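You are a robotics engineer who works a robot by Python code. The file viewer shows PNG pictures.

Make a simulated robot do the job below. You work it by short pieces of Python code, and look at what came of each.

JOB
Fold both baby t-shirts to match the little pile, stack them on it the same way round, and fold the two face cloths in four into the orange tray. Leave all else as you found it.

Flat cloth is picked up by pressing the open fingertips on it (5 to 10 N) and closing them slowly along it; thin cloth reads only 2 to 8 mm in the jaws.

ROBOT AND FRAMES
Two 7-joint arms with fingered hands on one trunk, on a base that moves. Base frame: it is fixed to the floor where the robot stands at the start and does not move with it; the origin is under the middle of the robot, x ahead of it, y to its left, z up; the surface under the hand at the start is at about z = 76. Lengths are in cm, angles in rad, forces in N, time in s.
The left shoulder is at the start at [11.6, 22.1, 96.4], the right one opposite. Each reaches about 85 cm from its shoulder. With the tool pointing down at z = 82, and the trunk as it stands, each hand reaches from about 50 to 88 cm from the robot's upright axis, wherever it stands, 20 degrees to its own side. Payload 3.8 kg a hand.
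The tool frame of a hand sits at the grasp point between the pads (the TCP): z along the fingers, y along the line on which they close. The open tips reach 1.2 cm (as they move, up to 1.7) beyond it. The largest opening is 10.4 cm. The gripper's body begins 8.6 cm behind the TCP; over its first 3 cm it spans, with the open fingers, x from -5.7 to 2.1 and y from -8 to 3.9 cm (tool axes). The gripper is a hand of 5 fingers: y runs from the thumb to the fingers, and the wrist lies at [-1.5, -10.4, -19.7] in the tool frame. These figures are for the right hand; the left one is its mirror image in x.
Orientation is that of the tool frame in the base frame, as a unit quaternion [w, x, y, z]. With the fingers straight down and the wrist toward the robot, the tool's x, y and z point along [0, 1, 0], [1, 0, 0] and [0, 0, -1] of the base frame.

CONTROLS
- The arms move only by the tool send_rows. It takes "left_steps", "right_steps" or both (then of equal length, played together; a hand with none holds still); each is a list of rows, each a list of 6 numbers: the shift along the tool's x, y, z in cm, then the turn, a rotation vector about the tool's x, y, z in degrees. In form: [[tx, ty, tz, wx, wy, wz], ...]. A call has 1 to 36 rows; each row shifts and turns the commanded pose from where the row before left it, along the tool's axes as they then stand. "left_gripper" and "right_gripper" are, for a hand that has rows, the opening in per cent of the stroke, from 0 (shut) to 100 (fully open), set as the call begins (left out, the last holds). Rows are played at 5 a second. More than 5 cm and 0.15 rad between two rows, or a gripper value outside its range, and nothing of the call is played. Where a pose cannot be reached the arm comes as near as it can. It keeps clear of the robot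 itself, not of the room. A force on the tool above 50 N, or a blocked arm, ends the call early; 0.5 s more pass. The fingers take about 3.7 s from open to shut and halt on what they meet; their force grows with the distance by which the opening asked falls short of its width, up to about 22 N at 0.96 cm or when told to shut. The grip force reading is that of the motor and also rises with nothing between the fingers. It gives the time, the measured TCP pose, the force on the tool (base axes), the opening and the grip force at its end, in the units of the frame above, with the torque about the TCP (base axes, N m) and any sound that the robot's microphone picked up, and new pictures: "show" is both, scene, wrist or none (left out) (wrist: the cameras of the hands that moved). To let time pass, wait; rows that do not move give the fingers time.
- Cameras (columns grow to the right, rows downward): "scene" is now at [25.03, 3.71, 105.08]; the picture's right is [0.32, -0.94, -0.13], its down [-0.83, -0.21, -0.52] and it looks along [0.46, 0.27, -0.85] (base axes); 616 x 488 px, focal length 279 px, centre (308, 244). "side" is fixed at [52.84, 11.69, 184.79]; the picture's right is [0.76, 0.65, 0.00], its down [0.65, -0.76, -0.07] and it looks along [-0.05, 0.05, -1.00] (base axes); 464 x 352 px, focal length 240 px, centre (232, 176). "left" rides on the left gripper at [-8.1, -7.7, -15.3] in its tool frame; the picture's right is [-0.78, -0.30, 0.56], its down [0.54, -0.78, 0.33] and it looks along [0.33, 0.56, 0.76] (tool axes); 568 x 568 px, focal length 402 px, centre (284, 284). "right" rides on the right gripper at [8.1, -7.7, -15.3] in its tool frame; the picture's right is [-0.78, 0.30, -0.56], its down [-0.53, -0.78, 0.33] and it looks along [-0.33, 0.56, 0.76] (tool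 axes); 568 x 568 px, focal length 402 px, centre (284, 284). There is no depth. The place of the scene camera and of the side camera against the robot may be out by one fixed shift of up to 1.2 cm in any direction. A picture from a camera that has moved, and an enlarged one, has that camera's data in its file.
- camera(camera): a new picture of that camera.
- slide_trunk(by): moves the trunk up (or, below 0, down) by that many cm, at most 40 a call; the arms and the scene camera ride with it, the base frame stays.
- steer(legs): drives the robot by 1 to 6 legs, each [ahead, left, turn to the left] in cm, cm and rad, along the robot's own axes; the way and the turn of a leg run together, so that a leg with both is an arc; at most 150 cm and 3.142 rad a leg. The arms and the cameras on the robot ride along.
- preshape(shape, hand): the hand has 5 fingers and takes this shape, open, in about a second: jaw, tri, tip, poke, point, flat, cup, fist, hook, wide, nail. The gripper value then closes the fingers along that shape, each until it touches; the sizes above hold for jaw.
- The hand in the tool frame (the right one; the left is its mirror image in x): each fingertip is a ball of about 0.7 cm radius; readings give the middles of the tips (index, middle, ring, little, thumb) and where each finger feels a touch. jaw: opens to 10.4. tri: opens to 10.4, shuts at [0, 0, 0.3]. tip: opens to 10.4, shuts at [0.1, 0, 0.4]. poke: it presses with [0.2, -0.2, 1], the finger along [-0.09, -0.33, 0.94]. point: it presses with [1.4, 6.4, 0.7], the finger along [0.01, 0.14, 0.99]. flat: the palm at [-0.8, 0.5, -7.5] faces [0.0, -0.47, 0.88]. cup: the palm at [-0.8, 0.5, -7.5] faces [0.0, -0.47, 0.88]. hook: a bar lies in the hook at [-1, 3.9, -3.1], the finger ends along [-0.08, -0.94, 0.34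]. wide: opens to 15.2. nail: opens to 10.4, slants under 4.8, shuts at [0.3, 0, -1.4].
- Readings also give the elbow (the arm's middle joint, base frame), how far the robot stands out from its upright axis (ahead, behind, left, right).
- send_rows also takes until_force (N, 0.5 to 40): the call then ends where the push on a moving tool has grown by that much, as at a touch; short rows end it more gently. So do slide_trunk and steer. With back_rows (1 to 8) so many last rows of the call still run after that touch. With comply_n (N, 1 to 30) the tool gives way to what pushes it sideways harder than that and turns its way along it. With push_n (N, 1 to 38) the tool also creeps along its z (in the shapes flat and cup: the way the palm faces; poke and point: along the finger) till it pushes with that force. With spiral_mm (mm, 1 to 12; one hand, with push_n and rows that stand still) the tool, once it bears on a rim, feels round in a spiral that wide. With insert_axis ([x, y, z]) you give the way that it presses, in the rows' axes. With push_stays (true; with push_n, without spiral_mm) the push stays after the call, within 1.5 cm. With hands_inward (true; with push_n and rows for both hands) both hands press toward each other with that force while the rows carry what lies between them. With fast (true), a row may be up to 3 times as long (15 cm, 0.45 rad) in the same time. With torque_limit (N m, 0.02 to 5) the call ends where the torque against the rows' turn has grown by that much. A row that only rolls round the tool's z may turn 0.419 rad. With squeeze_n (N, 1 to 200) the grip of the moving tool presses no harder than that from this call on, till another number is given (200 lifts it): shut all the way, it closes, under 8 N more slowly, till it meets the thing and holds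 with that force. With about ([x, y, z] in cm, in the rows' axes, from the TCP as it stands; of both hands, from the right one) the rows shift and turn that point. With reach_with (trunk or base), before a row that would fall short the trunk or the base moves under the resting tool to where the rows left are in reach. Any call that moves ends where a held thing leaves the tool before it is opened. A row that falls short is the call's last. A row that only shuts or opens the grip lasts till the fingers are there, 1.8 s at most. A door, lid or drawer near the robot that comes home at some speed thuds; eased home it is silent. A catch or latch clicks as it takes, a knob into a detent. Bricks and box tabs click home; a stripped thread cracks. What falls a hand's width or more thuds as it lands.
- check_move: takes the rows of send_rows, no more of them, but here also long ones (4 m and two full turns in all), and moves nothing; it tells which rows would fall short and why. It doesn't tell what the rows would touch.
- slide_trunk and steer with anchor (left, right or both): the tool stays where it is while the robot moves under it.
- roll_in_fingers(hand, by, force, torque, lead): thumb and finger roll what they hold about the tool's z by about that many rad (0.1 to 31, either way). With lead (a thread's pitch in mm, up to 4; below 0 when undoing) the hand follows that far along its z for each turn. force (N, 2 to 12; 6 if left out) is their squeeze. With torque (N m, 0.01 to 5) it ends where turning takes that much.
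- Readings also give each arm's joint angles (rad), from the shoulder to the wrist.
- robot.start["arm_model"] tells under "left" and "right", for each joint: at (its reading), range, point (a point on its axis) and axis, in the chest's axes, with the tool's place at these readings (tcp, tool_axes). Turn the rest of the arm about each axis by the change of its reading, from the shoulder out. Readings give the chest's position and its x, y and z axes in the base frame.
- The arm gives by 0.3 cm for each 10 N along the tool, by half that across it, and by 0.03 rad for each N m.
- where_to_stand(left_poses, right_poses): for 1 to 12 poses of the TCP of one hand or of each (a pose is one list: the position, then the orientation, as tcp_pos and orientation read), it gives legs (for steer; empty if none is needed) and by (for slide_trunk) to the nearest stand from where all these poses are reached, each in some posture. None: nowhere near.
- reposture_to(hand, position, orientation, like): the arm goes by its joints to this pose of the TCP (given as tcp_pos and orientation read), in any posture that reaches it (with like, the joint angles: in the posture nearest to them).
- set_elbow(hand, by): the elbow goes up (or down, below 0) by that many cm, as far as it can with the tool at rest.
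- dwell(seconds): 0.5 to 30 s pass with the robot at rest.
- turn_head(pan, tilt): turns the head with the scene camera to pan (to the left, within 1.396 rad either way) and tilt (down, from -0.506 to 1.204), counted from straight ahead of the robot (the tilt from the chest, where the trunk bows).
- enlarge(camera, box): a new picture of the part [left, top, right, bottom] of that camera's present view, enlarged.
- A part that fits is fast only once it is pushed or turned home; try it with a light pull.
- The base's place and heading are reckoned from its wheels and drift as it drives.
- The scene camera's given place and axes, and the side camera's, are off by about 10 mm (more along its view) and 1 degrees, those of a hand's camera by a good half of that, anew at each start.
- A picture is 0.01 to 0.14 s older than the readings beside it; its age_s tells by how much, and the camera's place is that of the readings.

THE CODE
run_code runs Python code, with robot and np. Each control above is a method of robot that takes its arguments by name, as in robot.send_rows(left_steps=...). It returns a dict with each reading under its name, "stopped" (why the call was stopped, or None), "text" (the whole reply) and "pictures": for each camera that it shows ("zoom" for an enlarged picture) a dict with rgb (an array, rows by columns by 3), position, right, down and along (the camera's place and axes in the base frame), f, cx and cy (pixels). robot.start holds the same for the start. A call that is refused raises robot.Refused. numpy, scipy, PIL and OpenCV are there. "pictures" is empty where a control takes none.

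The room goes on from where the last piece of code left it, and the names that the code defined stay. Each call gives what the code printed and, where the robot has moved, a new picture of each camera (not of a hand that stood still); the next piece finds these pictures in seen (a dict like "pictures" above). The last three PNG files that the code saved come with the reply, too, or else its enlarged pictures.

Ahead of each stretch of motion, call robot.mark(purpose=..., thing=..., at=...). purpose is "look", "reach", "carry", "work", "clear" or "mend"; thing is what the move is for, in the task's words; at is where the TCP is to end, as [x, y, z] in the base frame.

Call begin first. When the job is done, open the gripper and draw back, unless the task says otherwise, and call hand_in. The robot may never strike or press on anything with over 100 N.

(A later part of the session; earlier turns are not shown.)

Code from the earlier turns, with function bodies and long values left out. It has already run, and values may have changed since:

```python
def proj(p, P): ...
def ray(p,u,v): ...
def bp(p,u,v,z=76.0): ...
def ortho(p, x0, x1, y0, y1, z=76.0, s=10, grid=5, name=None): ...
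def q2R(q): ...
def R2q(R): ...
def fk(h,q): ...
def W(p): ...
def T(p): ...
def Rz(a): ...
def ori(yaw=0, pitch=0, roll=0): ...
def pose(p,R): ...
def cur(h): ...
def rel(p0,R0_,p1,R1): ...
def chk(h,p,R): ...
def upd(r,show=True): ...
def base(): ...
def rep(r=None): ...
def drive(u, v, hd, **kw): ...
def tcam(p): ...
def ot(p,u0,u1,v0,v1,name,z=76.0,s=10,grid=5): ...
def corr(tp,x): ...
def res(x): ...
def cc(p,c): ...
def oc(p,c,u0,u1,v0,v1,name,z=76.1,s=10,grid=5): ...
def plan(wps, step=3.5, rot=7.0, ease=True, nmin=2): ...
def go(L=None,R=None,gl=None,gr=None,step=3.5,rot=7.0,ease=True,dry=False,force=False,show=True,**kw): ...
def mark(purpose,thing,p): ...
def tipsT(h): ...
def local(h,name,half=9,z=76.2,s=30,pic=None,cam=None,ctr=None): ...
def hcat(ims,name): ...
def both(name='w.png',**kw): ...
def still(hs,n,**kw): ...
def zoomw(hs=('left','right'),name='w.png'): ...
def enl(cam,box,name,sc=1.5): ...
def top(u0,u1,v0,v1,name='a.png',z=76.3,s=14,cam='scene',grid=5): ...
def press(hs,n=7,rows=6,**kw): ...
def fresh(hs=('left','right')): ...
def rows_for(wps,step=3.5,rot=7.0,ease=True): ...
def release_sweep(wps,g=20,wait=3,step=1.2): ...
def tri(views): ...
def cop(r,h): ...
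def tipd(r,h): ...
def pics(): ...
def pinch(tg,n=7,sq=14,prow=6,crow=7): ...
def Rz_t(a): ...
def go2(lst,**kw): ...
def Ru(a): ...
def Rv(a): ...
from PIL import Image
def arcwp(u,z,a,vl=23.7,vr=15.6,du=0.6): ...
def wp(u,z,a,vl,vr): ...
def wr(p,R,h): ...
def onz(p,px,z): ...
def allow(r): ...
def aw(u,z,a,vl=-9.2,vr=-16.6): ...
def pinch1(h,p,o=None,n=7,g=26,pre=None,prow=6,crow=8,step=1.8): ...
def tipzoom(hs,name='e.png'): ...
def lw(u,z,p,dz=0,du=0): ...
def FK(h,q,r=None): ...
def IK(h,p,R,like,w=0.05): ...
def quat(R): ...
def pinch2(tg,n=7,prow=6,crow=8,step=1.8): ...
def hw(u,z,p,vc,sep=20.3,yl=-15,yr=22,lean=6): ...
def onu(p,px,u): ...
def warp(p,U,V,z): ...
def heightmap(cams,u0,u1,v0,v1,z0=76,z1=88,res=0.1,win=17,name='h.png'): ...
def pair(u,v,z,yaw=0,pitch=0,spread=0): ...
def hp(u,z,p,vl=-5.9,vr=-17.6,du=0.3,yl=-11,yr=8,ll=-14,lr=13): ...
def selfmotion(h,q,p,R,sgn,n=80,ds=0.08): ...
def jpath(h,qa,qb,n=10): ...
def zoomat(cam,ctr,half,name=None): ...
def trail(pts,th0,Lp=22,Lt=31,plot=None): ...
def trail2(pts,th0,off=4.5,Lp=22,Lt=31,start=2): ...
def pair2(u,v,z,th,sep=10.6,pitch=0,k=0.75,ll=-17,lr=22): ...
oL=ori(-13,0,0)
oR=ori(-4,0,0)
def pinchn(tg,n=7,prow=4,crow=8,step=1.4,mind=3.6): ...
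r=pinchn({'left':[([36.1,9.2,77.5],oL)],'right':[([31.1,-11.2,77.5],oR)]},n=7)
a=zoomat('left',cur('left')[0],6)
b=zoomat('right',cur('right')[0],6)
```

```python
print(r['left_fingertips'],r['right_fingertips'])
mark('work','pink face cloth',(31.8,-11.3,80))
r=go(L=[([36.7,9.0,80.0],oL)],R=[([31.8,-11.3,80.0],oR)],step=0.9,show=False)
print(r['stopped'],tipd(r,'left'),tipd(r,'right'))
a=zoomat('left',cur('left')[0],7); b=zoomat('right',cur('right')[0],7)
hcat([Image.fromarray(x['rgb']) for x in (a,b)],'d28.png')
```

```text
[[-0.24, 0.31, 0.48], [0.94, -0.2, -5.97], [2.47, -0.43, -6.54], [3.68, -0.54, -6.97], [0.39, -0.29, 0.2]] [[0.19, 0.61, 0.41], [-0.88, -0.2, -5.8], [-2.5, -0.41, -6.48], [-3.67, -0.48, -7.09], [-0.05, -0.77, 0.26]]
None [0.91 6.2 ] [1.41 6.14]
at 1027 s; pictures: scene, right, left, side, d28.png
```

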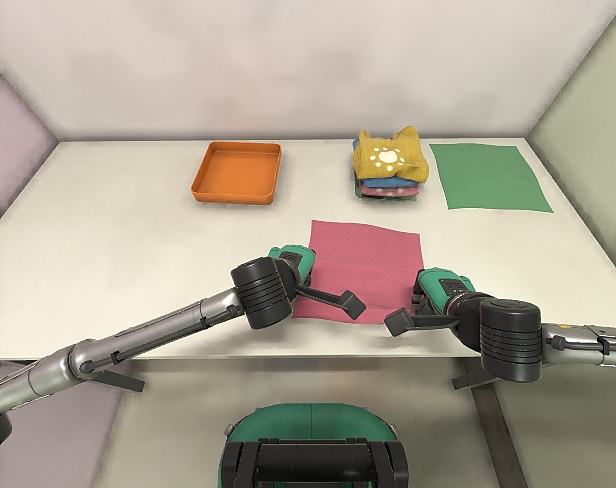

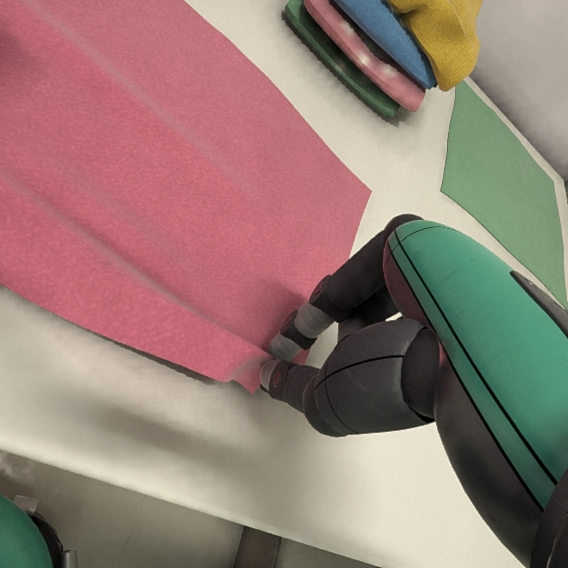

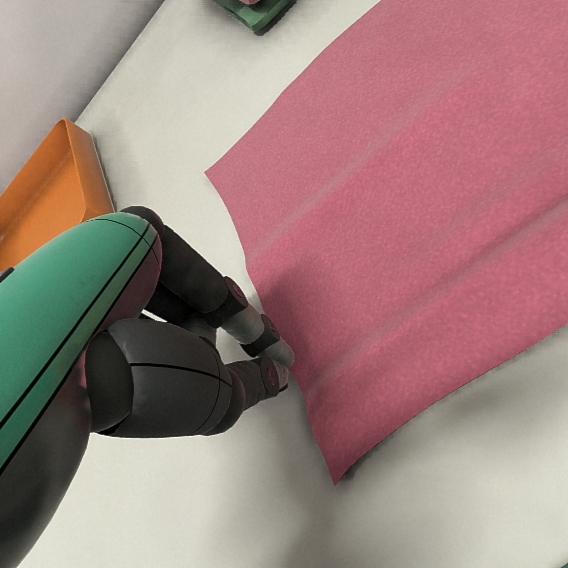

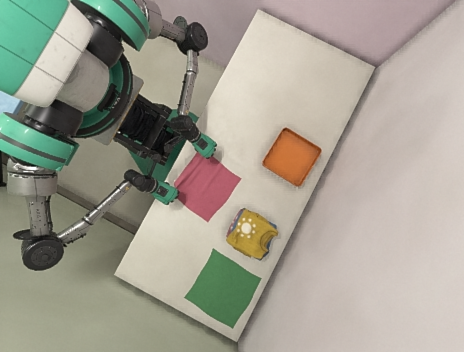

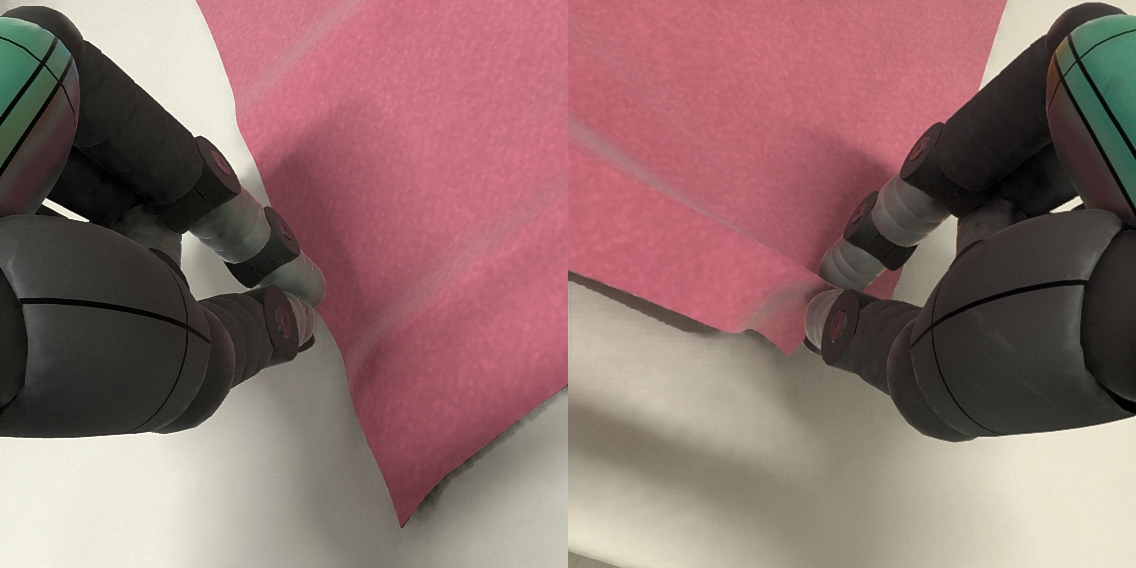

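```python
mark('mend','pink face cloth',(35.6,9,77.4))
r=still(['left'],7,left_gripper=30)
print(tipd(r,'left'),r['left_fingertips'])
fresh()
a=local('left','d29l.png',half=8,z=76.3)
```

```text
[4.79 5.57] [[0.05, 2.39, 0.43], [0.87, -0.39, -4.76], [2.54, -0.62, -5.54], [3.72, -0.78, -6.24], [-0.04, -2.4, 0.35]]
at 1029 s; pictures: scene, left, side, d29l.png
```

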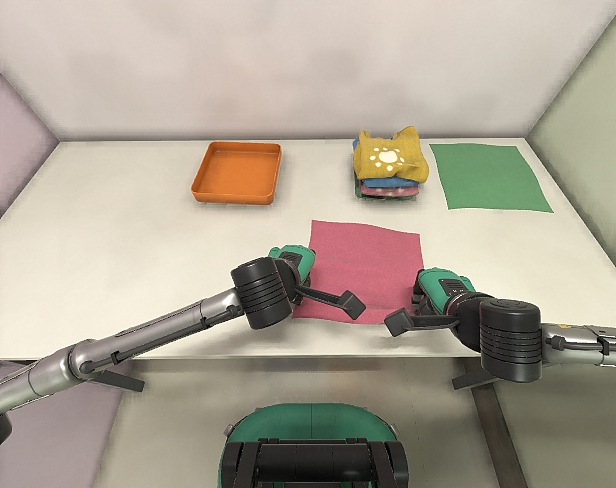

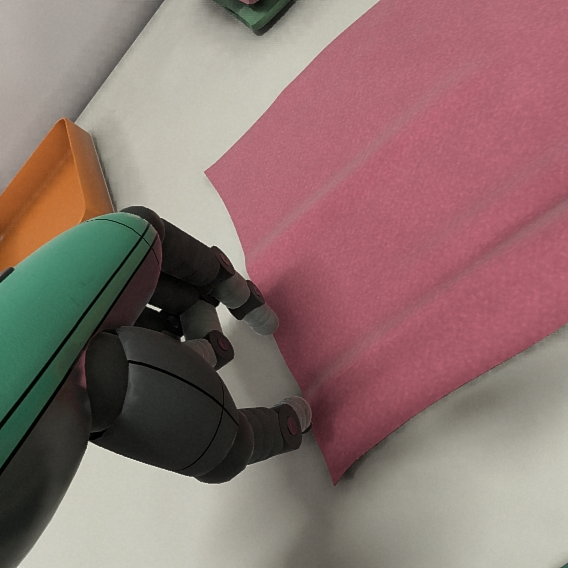

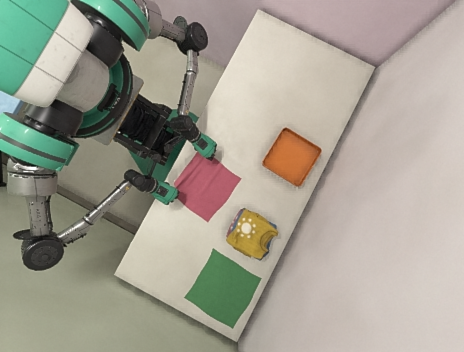

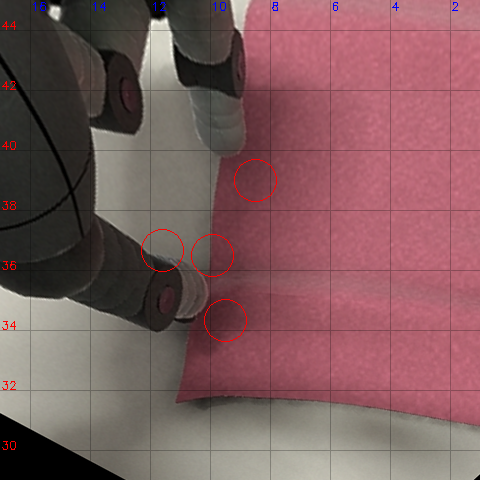

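```python
oL=ori(-11,-3,0)
r=pinchn({'left':[([34.9,8.7,78.6],oL),([34.9,8.7,77.5],oL)]},n=7)
print(r['left_fingertips'])
a=zoomat('left',cur('left')[0],6,'d30.png')
```

```text
left pressed [34.9  8.7 77.5] [-0.2, 1.8, 6.6] [4.48 5.57]
left shut d [1.4  6.19] gap 0.0 gf 22.2 [34.8  8.7 77.4] 1035.5 None
[[-0.18, 0.52, 0.54], [0.9, -0.25, -5.74], [2.55, -0.5, -6.56], [3.69, -0.44, -7.11], [0.19, -0.82, 0.38]]
at 1036 s; pictures: scene, left, side, d30.png
```

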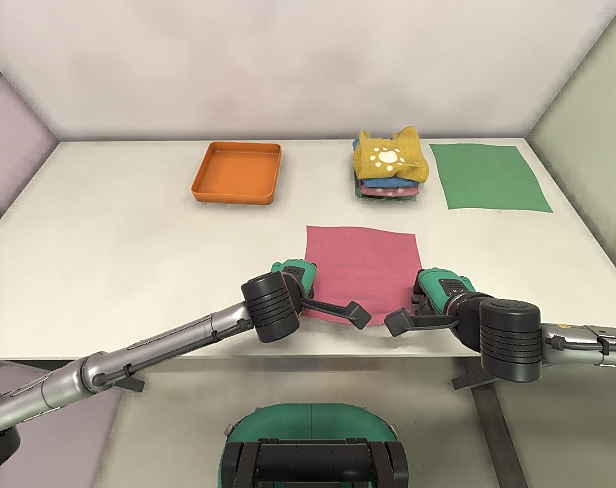

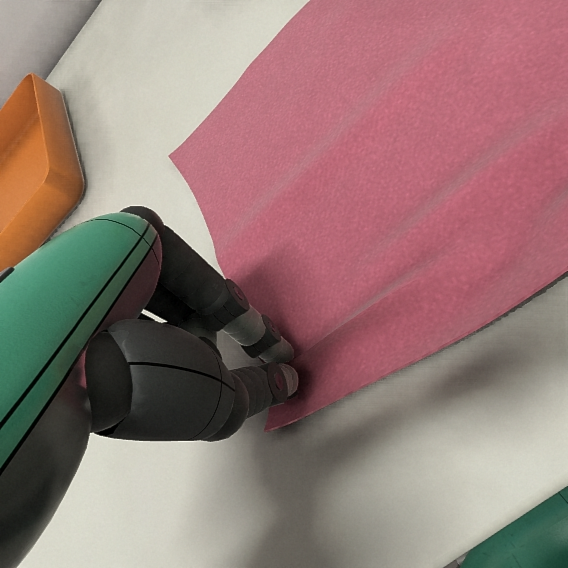

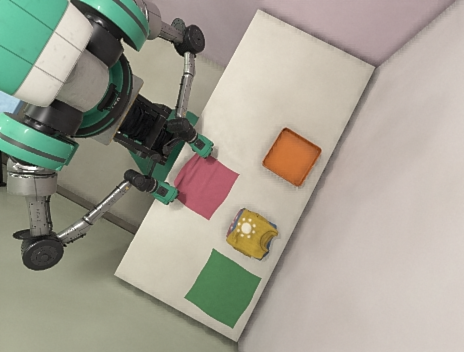

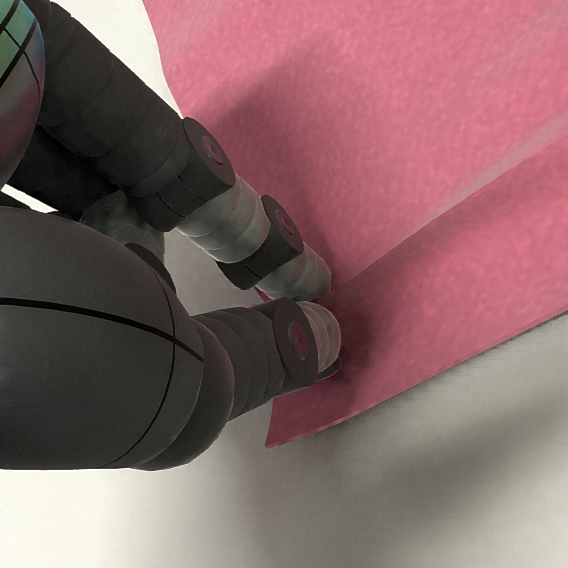

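```python
top(22,62,-24,20,'d31a.png',z=76.3,s=16,cam='scene')
fresh()
pl=cc(seen['left'],'left'); pr=cc(seen['right'],'right')
def onz(p,x,y,z=76.3):
    d=ray(p,x,y); return (p['position']+d*(z-p['position'][2])/d[2]).round(1)
print(onz(pl,169,156),onz(pl,265,432,77))
Image.fromarray(seen['right']['rgb']).save('d31r.png')
```

```text
[53.4  8.3 76.3] [32.5 11.1 77. ]
at 1039 s; pictures: d31a.png, d31r.png
```

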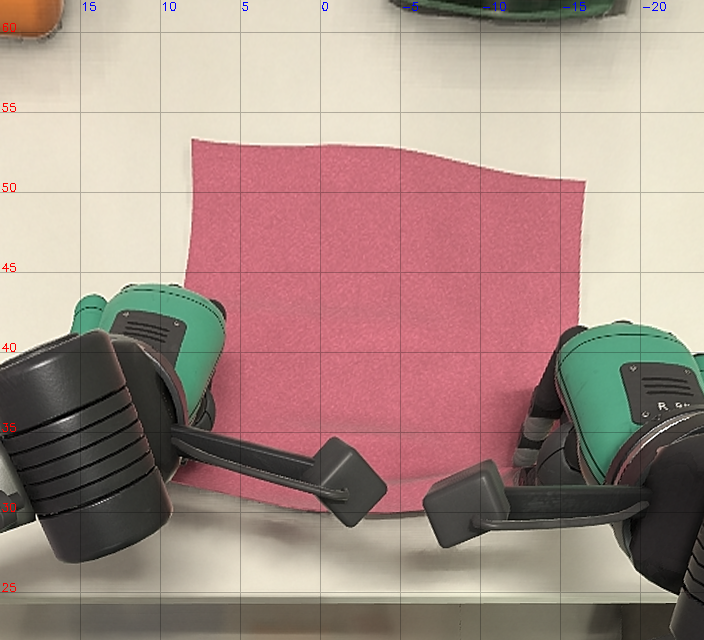

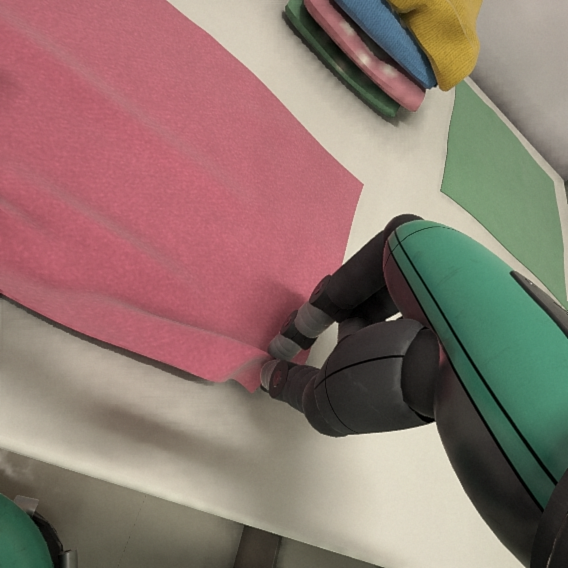

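```python
def foldpath(fl,fr,il,ir,prof,yl,yr,half=12.5):
    fl=np.array(fl,float); fr=np.array(fr,float); w=(fl-fr)/np.linalg.norm(fl-fr); f=np.array([w[1],-w[0]])
    a=fl-half*f-il*w; b=fr-half*f+ir*w
    return [((list(a+s*f)+[z],ori(yl,p,0)),(list(b+s*f)+[z],ori(yr,p,0))) for s,z,p in prof]
fp=foldpath((53.4,8.2),(50.7,-16.6),2.1,1.7,[(-4.8,81.5,0),(-2,84.2,0),(2,84.7,2),(6,82.5,4),(8.5,79.8,4)],-10,-3)
print([ (np.round(a[0],1),np.round(b[0],1)) for a,b in fp])
mark('work','pink face cloth',fp[-1][1][0])
r=go2(fp,step=1.5)
if r:
    print(tipd(r,'left'),tipd(r,'right'))
    top(26,62,-24,16,'d32a.png',z=76.3,s=18,cam='side')
    top(26,62,-24,16,'d32b.png',z=76.3,s=18,cam='scene')
```

```text
[(array([36. ,  8. , 81.5]), array([ 33.7, -13. ,  81.5])), (array([38.8,  7.7, 84.2]), array([ 36.5, -13.3,  84.2])), (array([42.7,  7.2, 84.7]), array([ 40.4, -13.8,  84.7])), (array([46.7,  6.8, 82.5]), array([ 44.4, -14.2,  82.5])), (array([49.2,  6.5, 79.8]), array([ 46.9, -14.5,  79.8]))]
left tcp [49.2  6.6 79.4] F [ 0.4 -1.1  0.6] gap 0.0 gf 22.0 elb [19. 37. 97.] q [ 0.69  0.37 -1.05  1.68  0.16 -1.21  0.91]
right tcp [ 47.1 -14.4  79.7] F [-0.5  1.3 -0.6] gap 0.0 gf 22.1 elb [ 17. -39. 113.] q [ 1.27  1.05 -1.76  1.96  0.38 -0.95  1.47]
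t 1042.7 base [-1.7  6.9 -0.2] chest [ -2.    6.9 120.1]
[1.28 6.32] [1.41 6.14]
at 1043 s; pictures: scene, right, left, side, d32a.png, d32b.png
```

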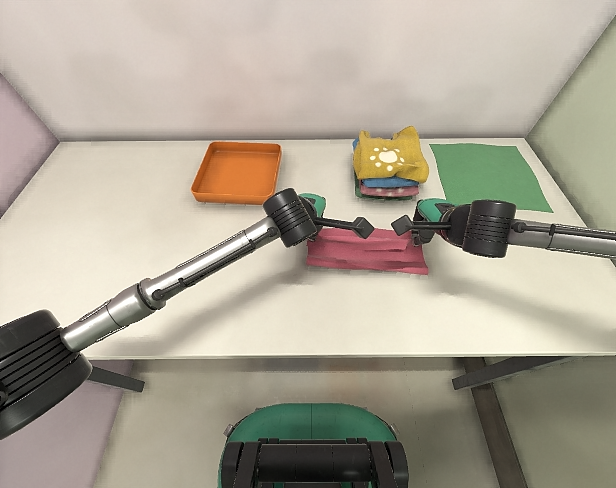

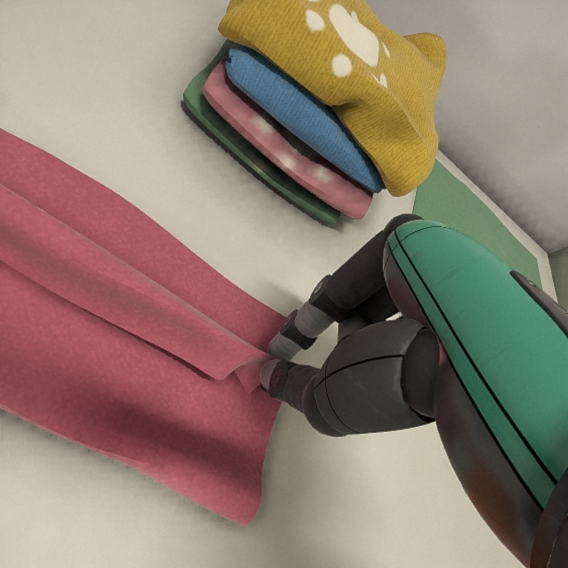

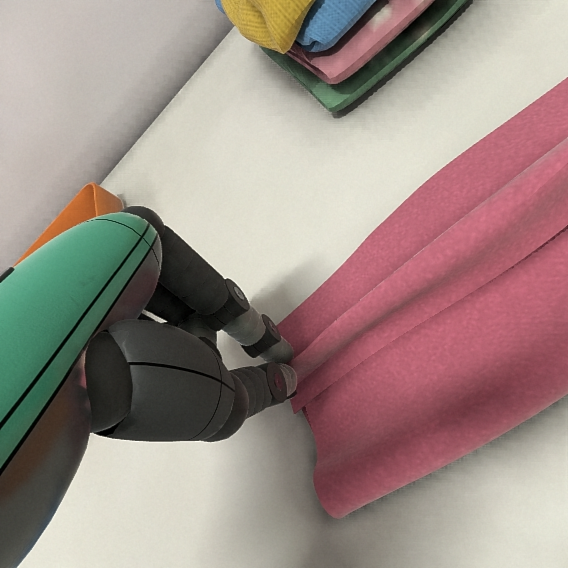

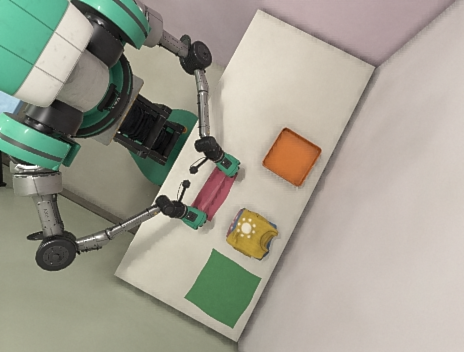

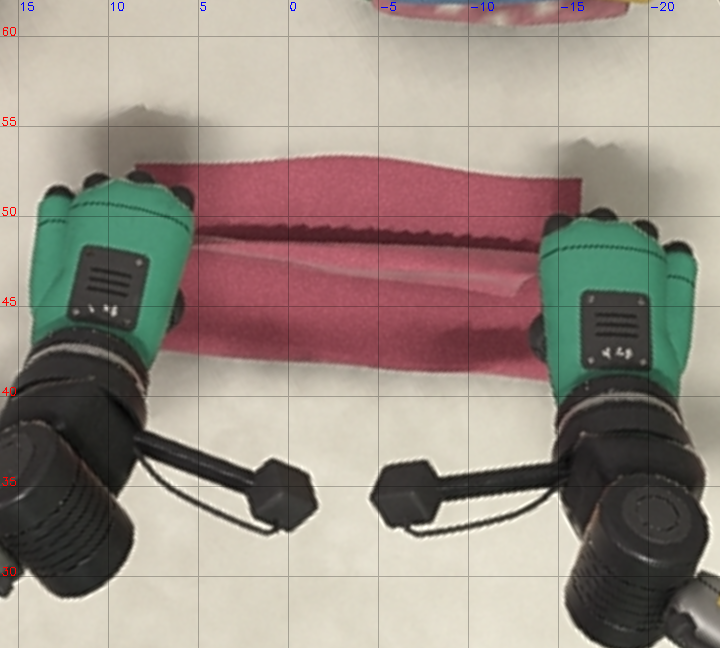

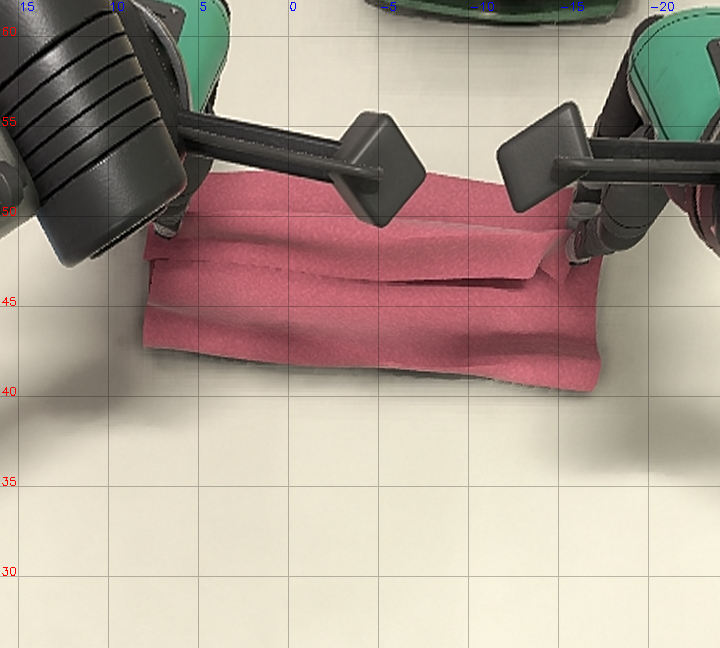

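```python
mark('work','pink face cloth',(49.3,-14.6,78.4))
r=go(L=[([50.2,6.6,78.4],ori(-8,2,0))],R=[([49.3,-14.6,78.4],ori(-2,2,0))],step=1.0,show=False)
mark('clear','pink face cloth',(50.5,-16,83))
r=release_sweep({'left':[([50.6,7.0,80.2],ori(-8,2,0)),([51,9,84],ori(-8,2,0))],'right':[([49.7,-15.0,80.2],ori(-2,2,0)),([50.2,-17,84],ori(-2,2,0))]},g=20,wait=4,step=1.3)
top(30,62,-24,16,'d33a.png',z=76.5,s=18,cam='side')
top(30,62,-24,16,'d33b.png',z=76.5,s=18,cam='scene')
```

```text
left tcp [50.9  9.  84. ] F [-0.  -0.1  0.5] gap 2.11 gf 0.1 elb [21. 38. 99.] q [ 0.76  0.41 -0.99  1.73  0.26 -1.32  0.87]
right tcp [ 50.  -17.1  84. ] F [-0.4  0.1 -0.9] gap 2.3 gf 0.0 elb [ 17. -40. 115.] q [ 1.4   1.09 -1.75  1.92  0.61 -0.91  1.27]
t 1048.1 base [-1.7  6.9 -0.2] chest [ -2.    6.8 120. ]
at 1048 s; pictures: scene, right, left, side, d33a.png, d33b.png
```

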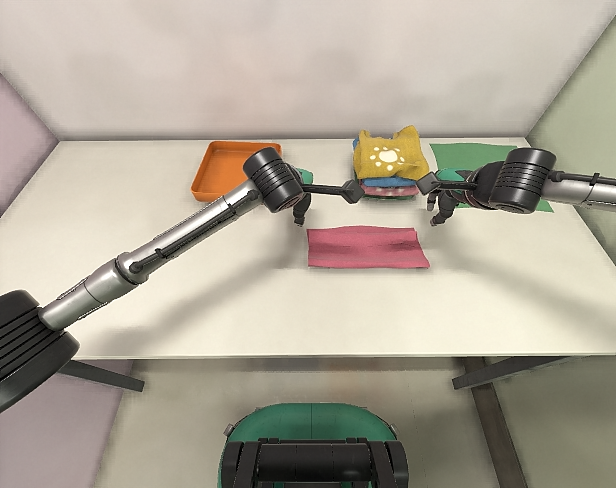

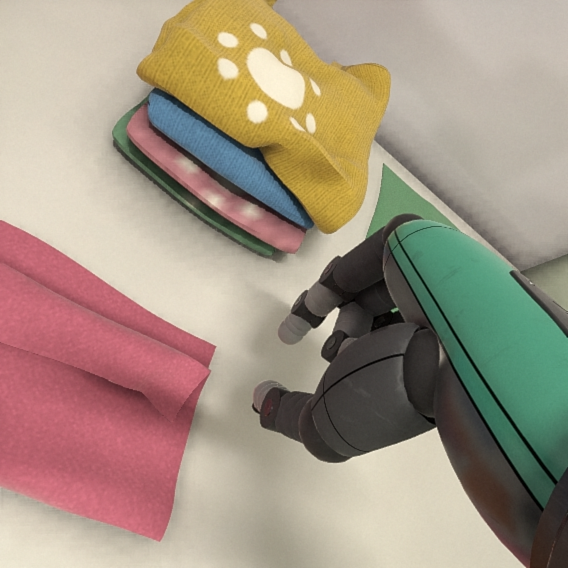

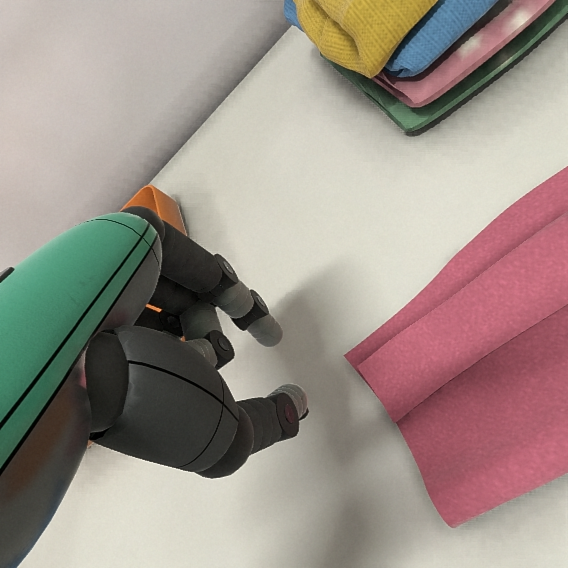

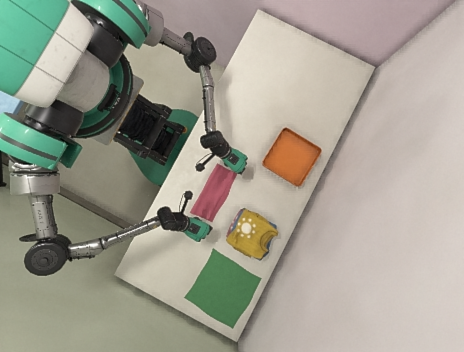

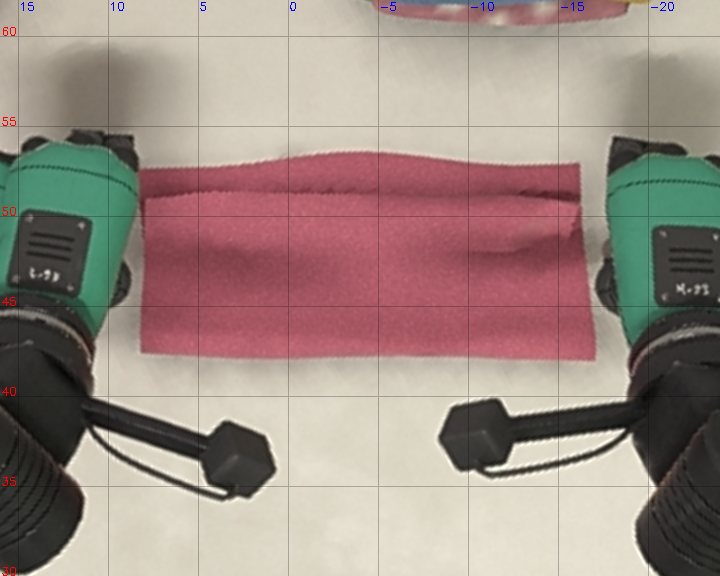

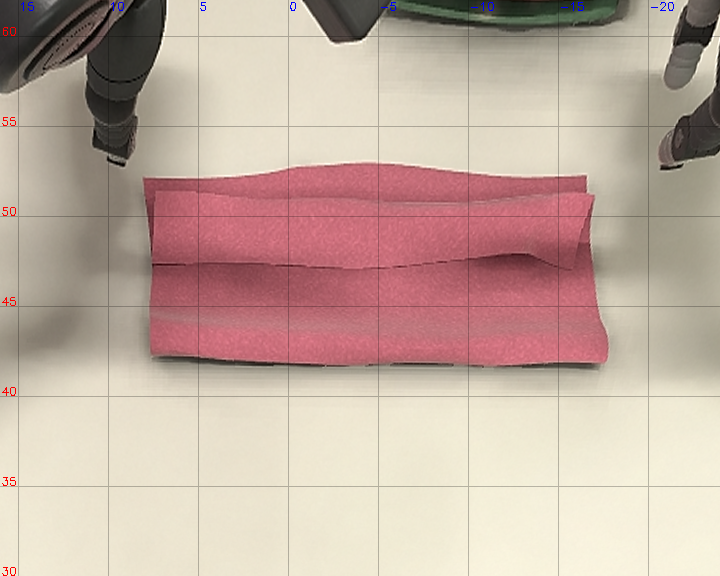

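```python
mark('work','pink face cloth',(56,-13.5,78.3))
oL=ori(-6,-1,0); oR=ori(0,0,0)
r=go(L=[([47,6,82],oL),([46.4,4.8,79.6],oL),([47.8,4.8,78.25],oL),([52,4.8,78.25],oL)],R=[([47,-14.5,82],oR),([46.4,-13.3,79.6],oR),([47.8,-13.3,78.2],oR),([52,-13.3,78.2],oR)],gl=4,gr=4,step=1.0)
top(30,62,-24,16,'d34b.png',z=76.5,s=18,cam='scene')
```

```text
left tcp [52.   4.8 78.3] F [-0.1  0.   0.8] gap 0.49 gf 0.1 elb [22. 33. 98.] q [ 0.77  0.23 -1.04  1.45  0.21 -1.23  0.92]
right tcp [ 52.1 -13.2  78.2] F [-0.3  0.2 -0.8] gap 0.49 gf 0.0 elb [ 21. -36. 112.] q [ 1.32  0.89 -1.77  1.7   0.58 -0.83  1.29]
t 1051.9 base [-1.7  6.9 -0.2] chest [ -2.    6.9 120.1]
at 1052 s; pictures: scene, right, left, side, d34b.png
```

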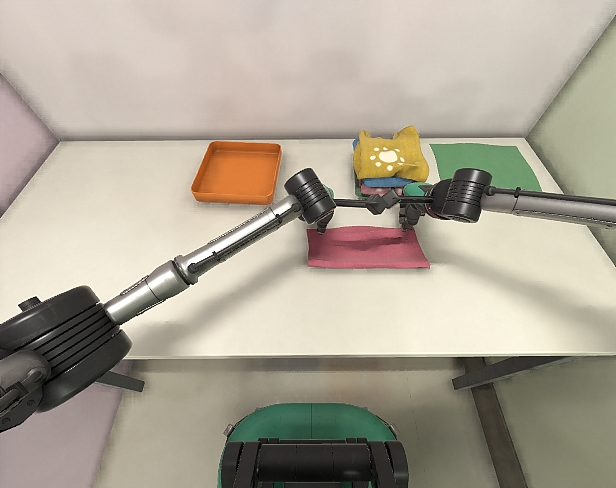

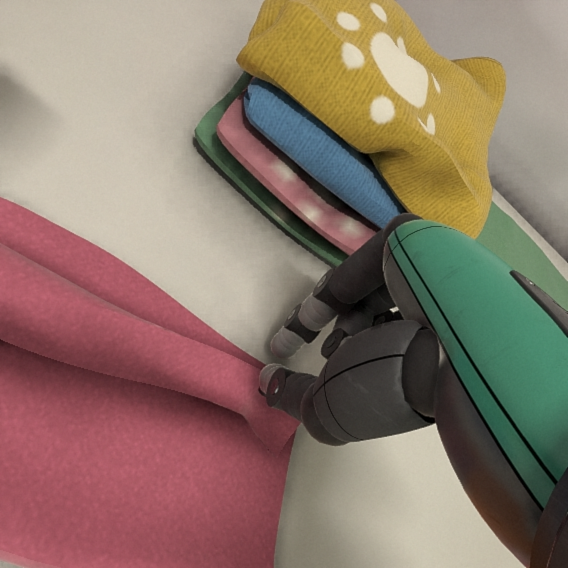

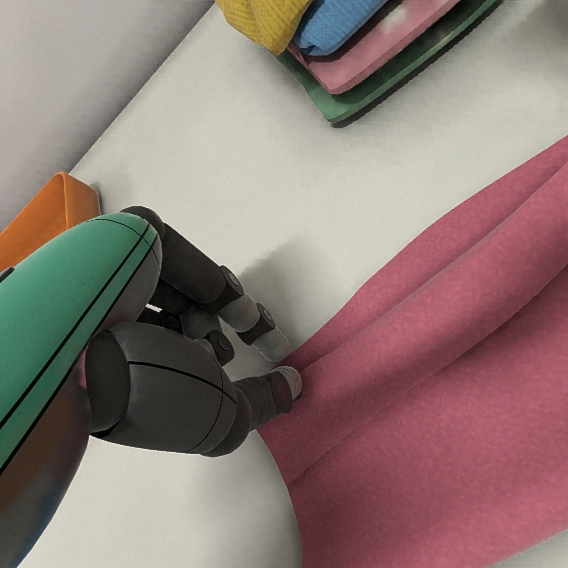

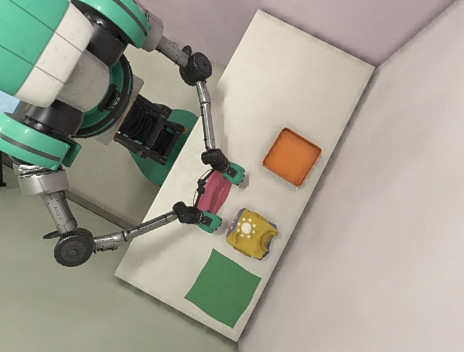

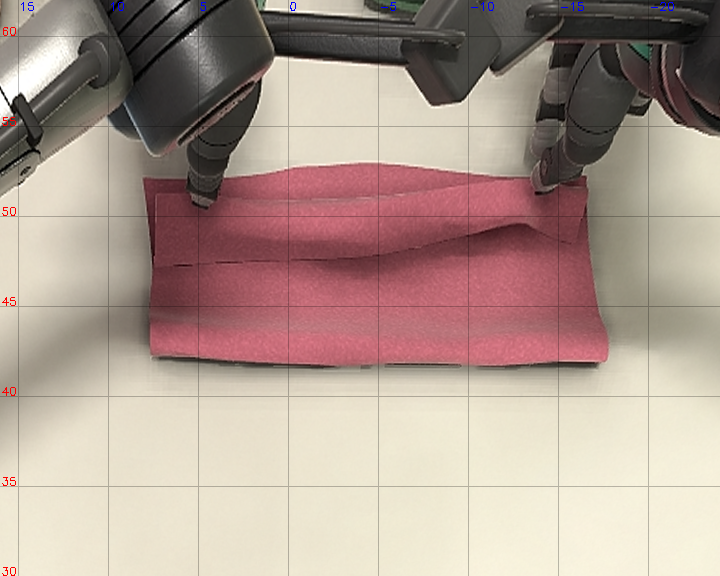

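```python
mark('mend','pink face cloth',(54,-13,77.9))
oL=ori(-6,-4,0); oR=ori(0,-4,0)
r=go(L=[([51,4.5,79.6],oL),([47.2,4.3,79.4],oL),([46.9,4.3,77.8],oL)],R=[([51.2,-12.8,80.0],oR),([47.8,-12.4,79.6],oR),([47.4,-12.4,77.8],oR)],step=1.1)
print(r['left_ft_force'],r['right_ft_force'],tipsT('left')[[0,4]].round(1),tipsT('right')[[0,4]].round(1))
a=zoomat('left',cur('left')[0],5); b=zoomat('right',cur('right')[0],5)
hcat([Image.fromarray(x['rgb']) for x in (a,b)],'d35.png')
```

```text
left tcp [46.9  4.3 77.8] F [ 0.1 -0.2  0.4] gap 0.49 gf 0.0 elb [20. 34. 97.] q [ 0.71  0.27 -1.08  1.6   0.2  -1.34  0.97]
right tcp [ 47.4 -12.4  77.8] F [-0.4 -0.  -0.7] gap 0.49 gf 0.0 elb [ 20. -37. 113.] q [ 1.32  0.94 -1.8   1.84  0.59 -0.92  1.32]
t 1054.0 base [-1.7  6.9 -0.2] chest [ -2.    6.9 120.1]
[0.1, -0.2, 0.4] [-0.4, -0.1, -0.7] [[47.7  4.2 77.3]
 [45.9  4.5 77.5]] [[ 48.2 -12.3  77.4]
 [ 46.3 -12.4  77.6]]
at 1054 s; pictures: scene, right, left, side, d35.png
```

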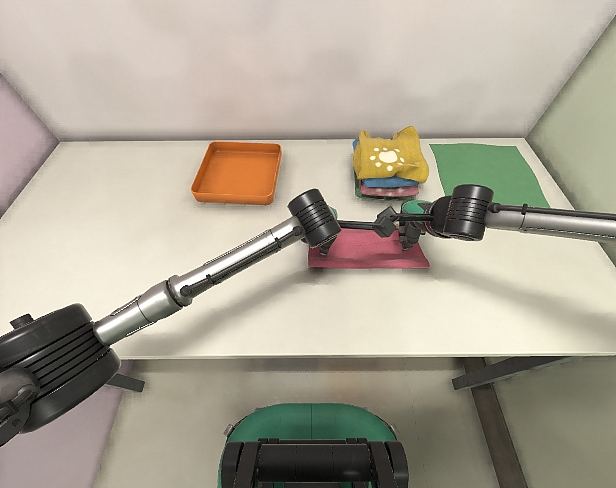

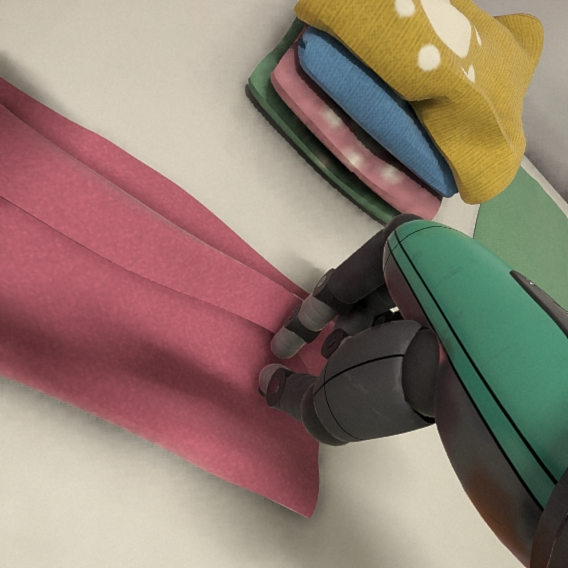

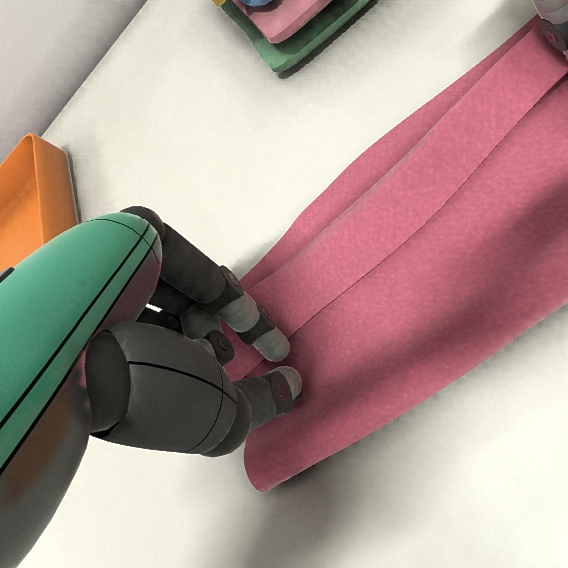

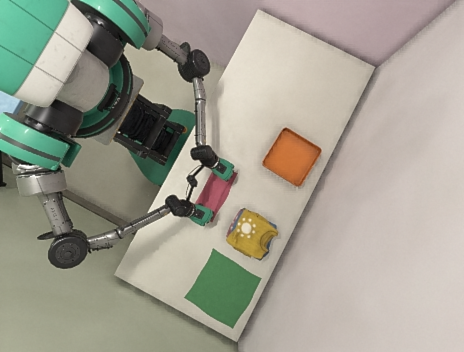

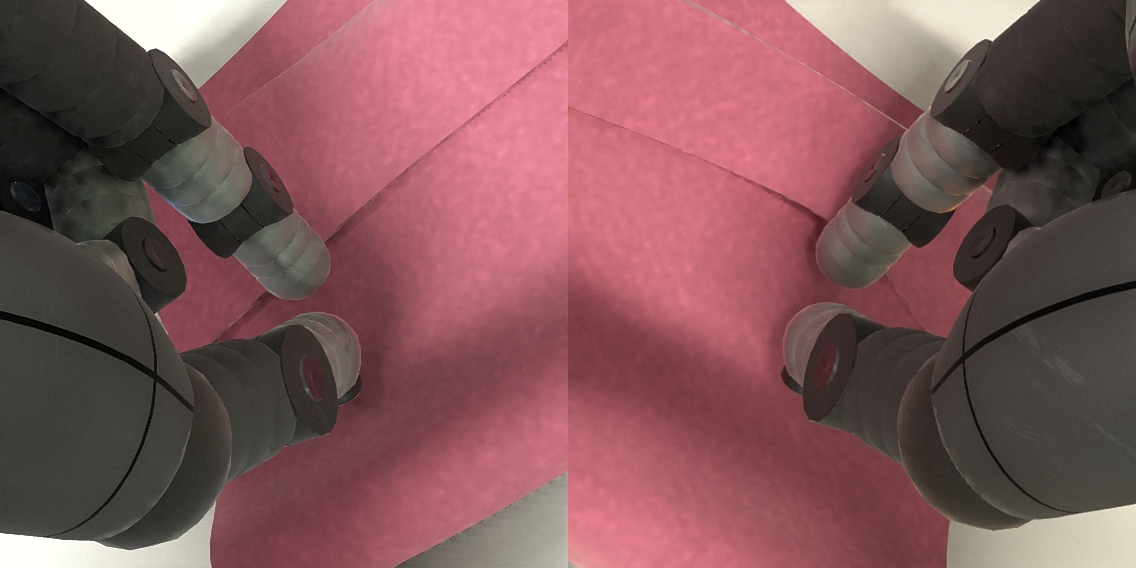

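```python
r=go(L=[([47.6,4.3,77.68],oL),([51.3,4.3,77.68],oL)],R=[([48.1,-12.4,77.68],oR),([51.6,-12.4,77.68],oR)],step=0.7)
top(30,62,-24,16,'d36b.png',z=76.5,s=18,cam='scene')
```

```text
left tcp [51.3  4.3 77.8] F [ 0.1 -0.1  0.5] gap 0.49 gf 0.1 elb [22. 32. 98.] q [ 0.78  0.21 -1.05  1.43  0.24 -1.26  0.9 ]
right tcp [ 51.6 -12.4  77.7] F [-0.4  0.1 -0.7] gap 0.49 gf 0.0 elb [ 22. -35. 113.] q [ 1.35  0.85 -1.8   1.67  0.69 -0.86  1.25]
t 1056.0 base [-1.7  6.9 -0.2] chest [ -2.    6.9 120. ]
at 1056 s; pictures: scene, right, left, side, d36b.png
```

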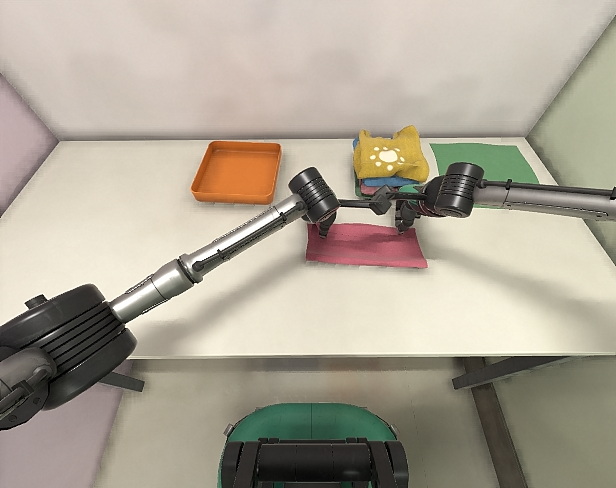

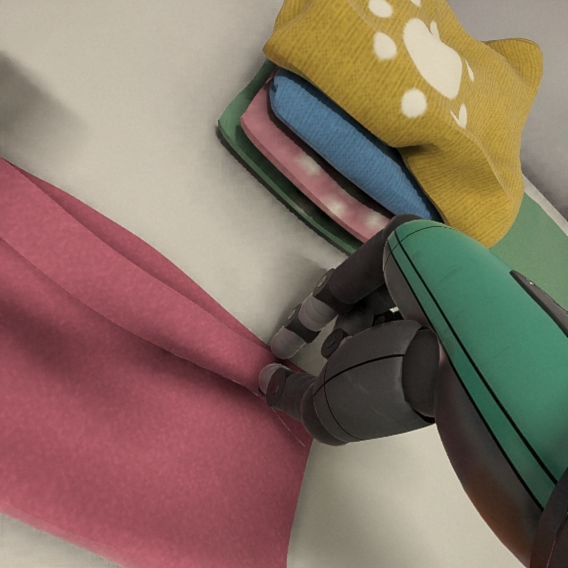

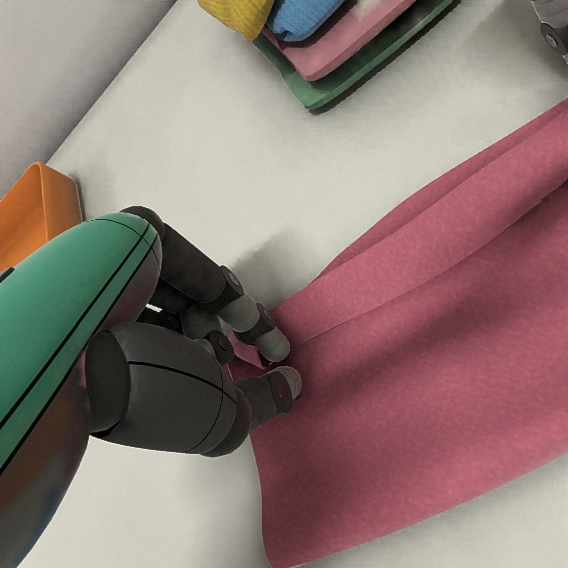

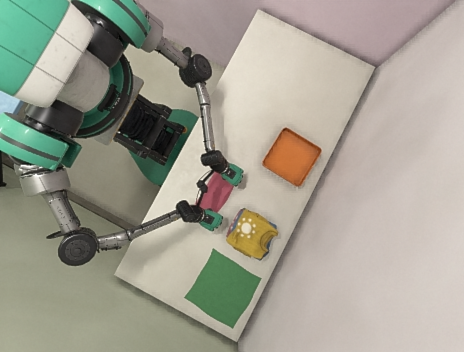

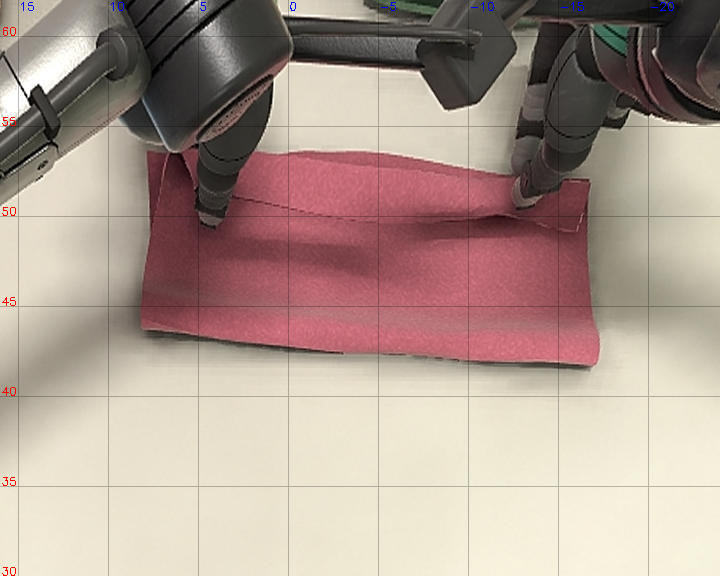

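```python
r=go(L=[([51.8,4.3,77.85],oL),([55.2,4.3,77.9],ori(-6,0,0))],R=[([51.7,-12.4,77.5],ori(0,1,0)),([54.8,-12.4,77.5],ori(0,5,0))],step=0.7)
top(30,62,-24,16,'d37b.png',z=76.5,s=18,cam='scene')
```

```text
left tcp [55.2  4.3 77.8] F [ 0.3 -0.4  0.2] gap 0.49 gf 0.0 elb [23. 31. 99.] q [ 0.83  0.16 -1.03  1.29  0.21 -1.15  0.87]
right tcp [ 54.8 -12.4  77.5] F [-0.6  0.2 -1. ] gap 0.49 gf 0.0 elb [ 22. -35. 111.] q [ 1.29  0.83 -1.77  1.62  0.46 -0.8   1.38]
t 1058.1 base [-1.7  6.9 -0.2] chest [ -2.    6.9 120. ]
at 1058 s; pictures: scene, right, left, side, d37b.png
```

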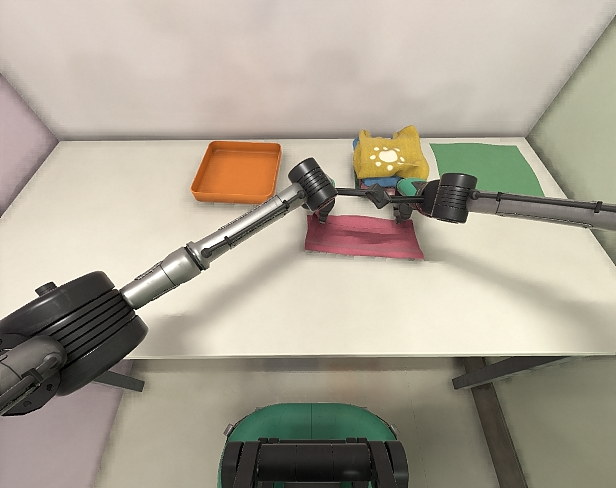

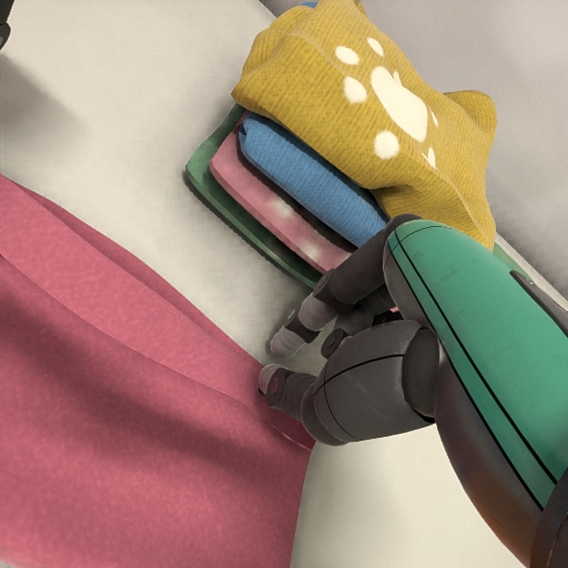

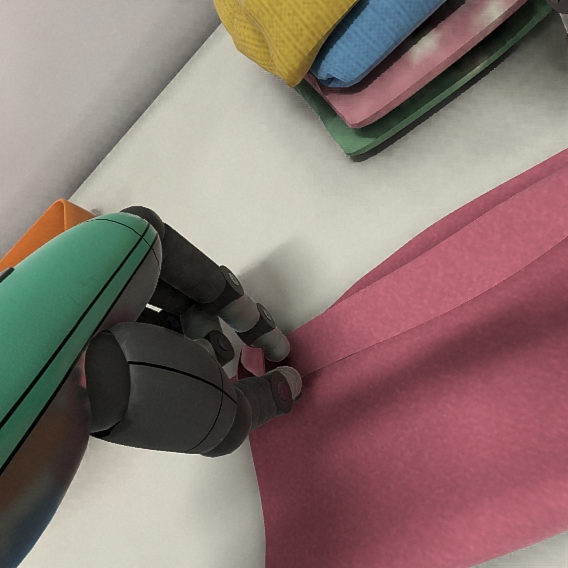

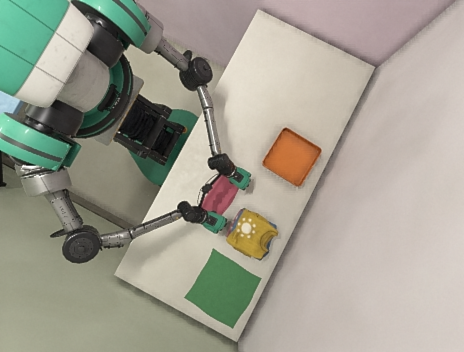

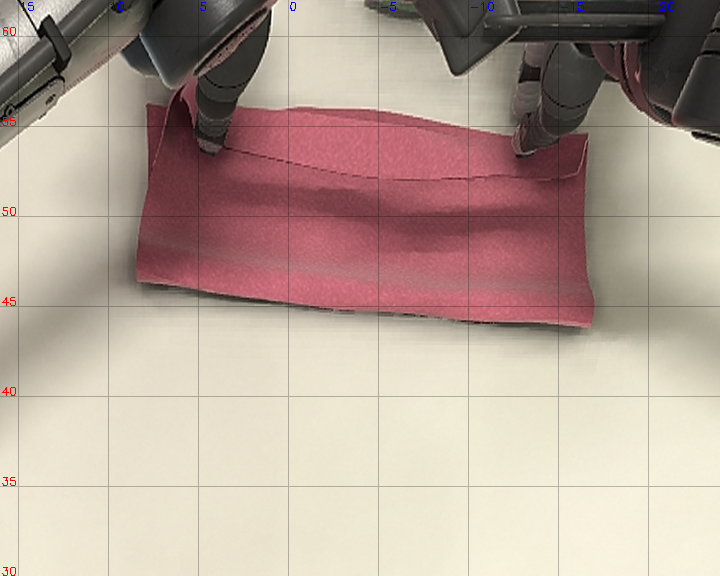

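```python
a=zoomat('left',cur('left')[0]+[0,1,0],5); b=zoomat('right',cur('right')[0]+[0,-1,0],5)
hcat([Image.fromarray(x['rgb']) for x in (a,b)],'d38.png')
c=zoomat('scene',(54,5,77),6); d=zoomat('scene',(53,-14,77),6)
hcat([Image.fromarray(x['rgb']) for x in (c,d)],'d38b.png')
print(tipsT('left')[[0,4]].round(1),tipsT('right')[[0,4]].round(1))
```

```text
[[56.1  4.2 77.5]
 [54.2  4.5 77.5]] [[ 55.7 -12.3  77.2]
 [ 53.8 -12.4  77.2]]
at 1058 s; pictures: d38.png, d38b.png
```

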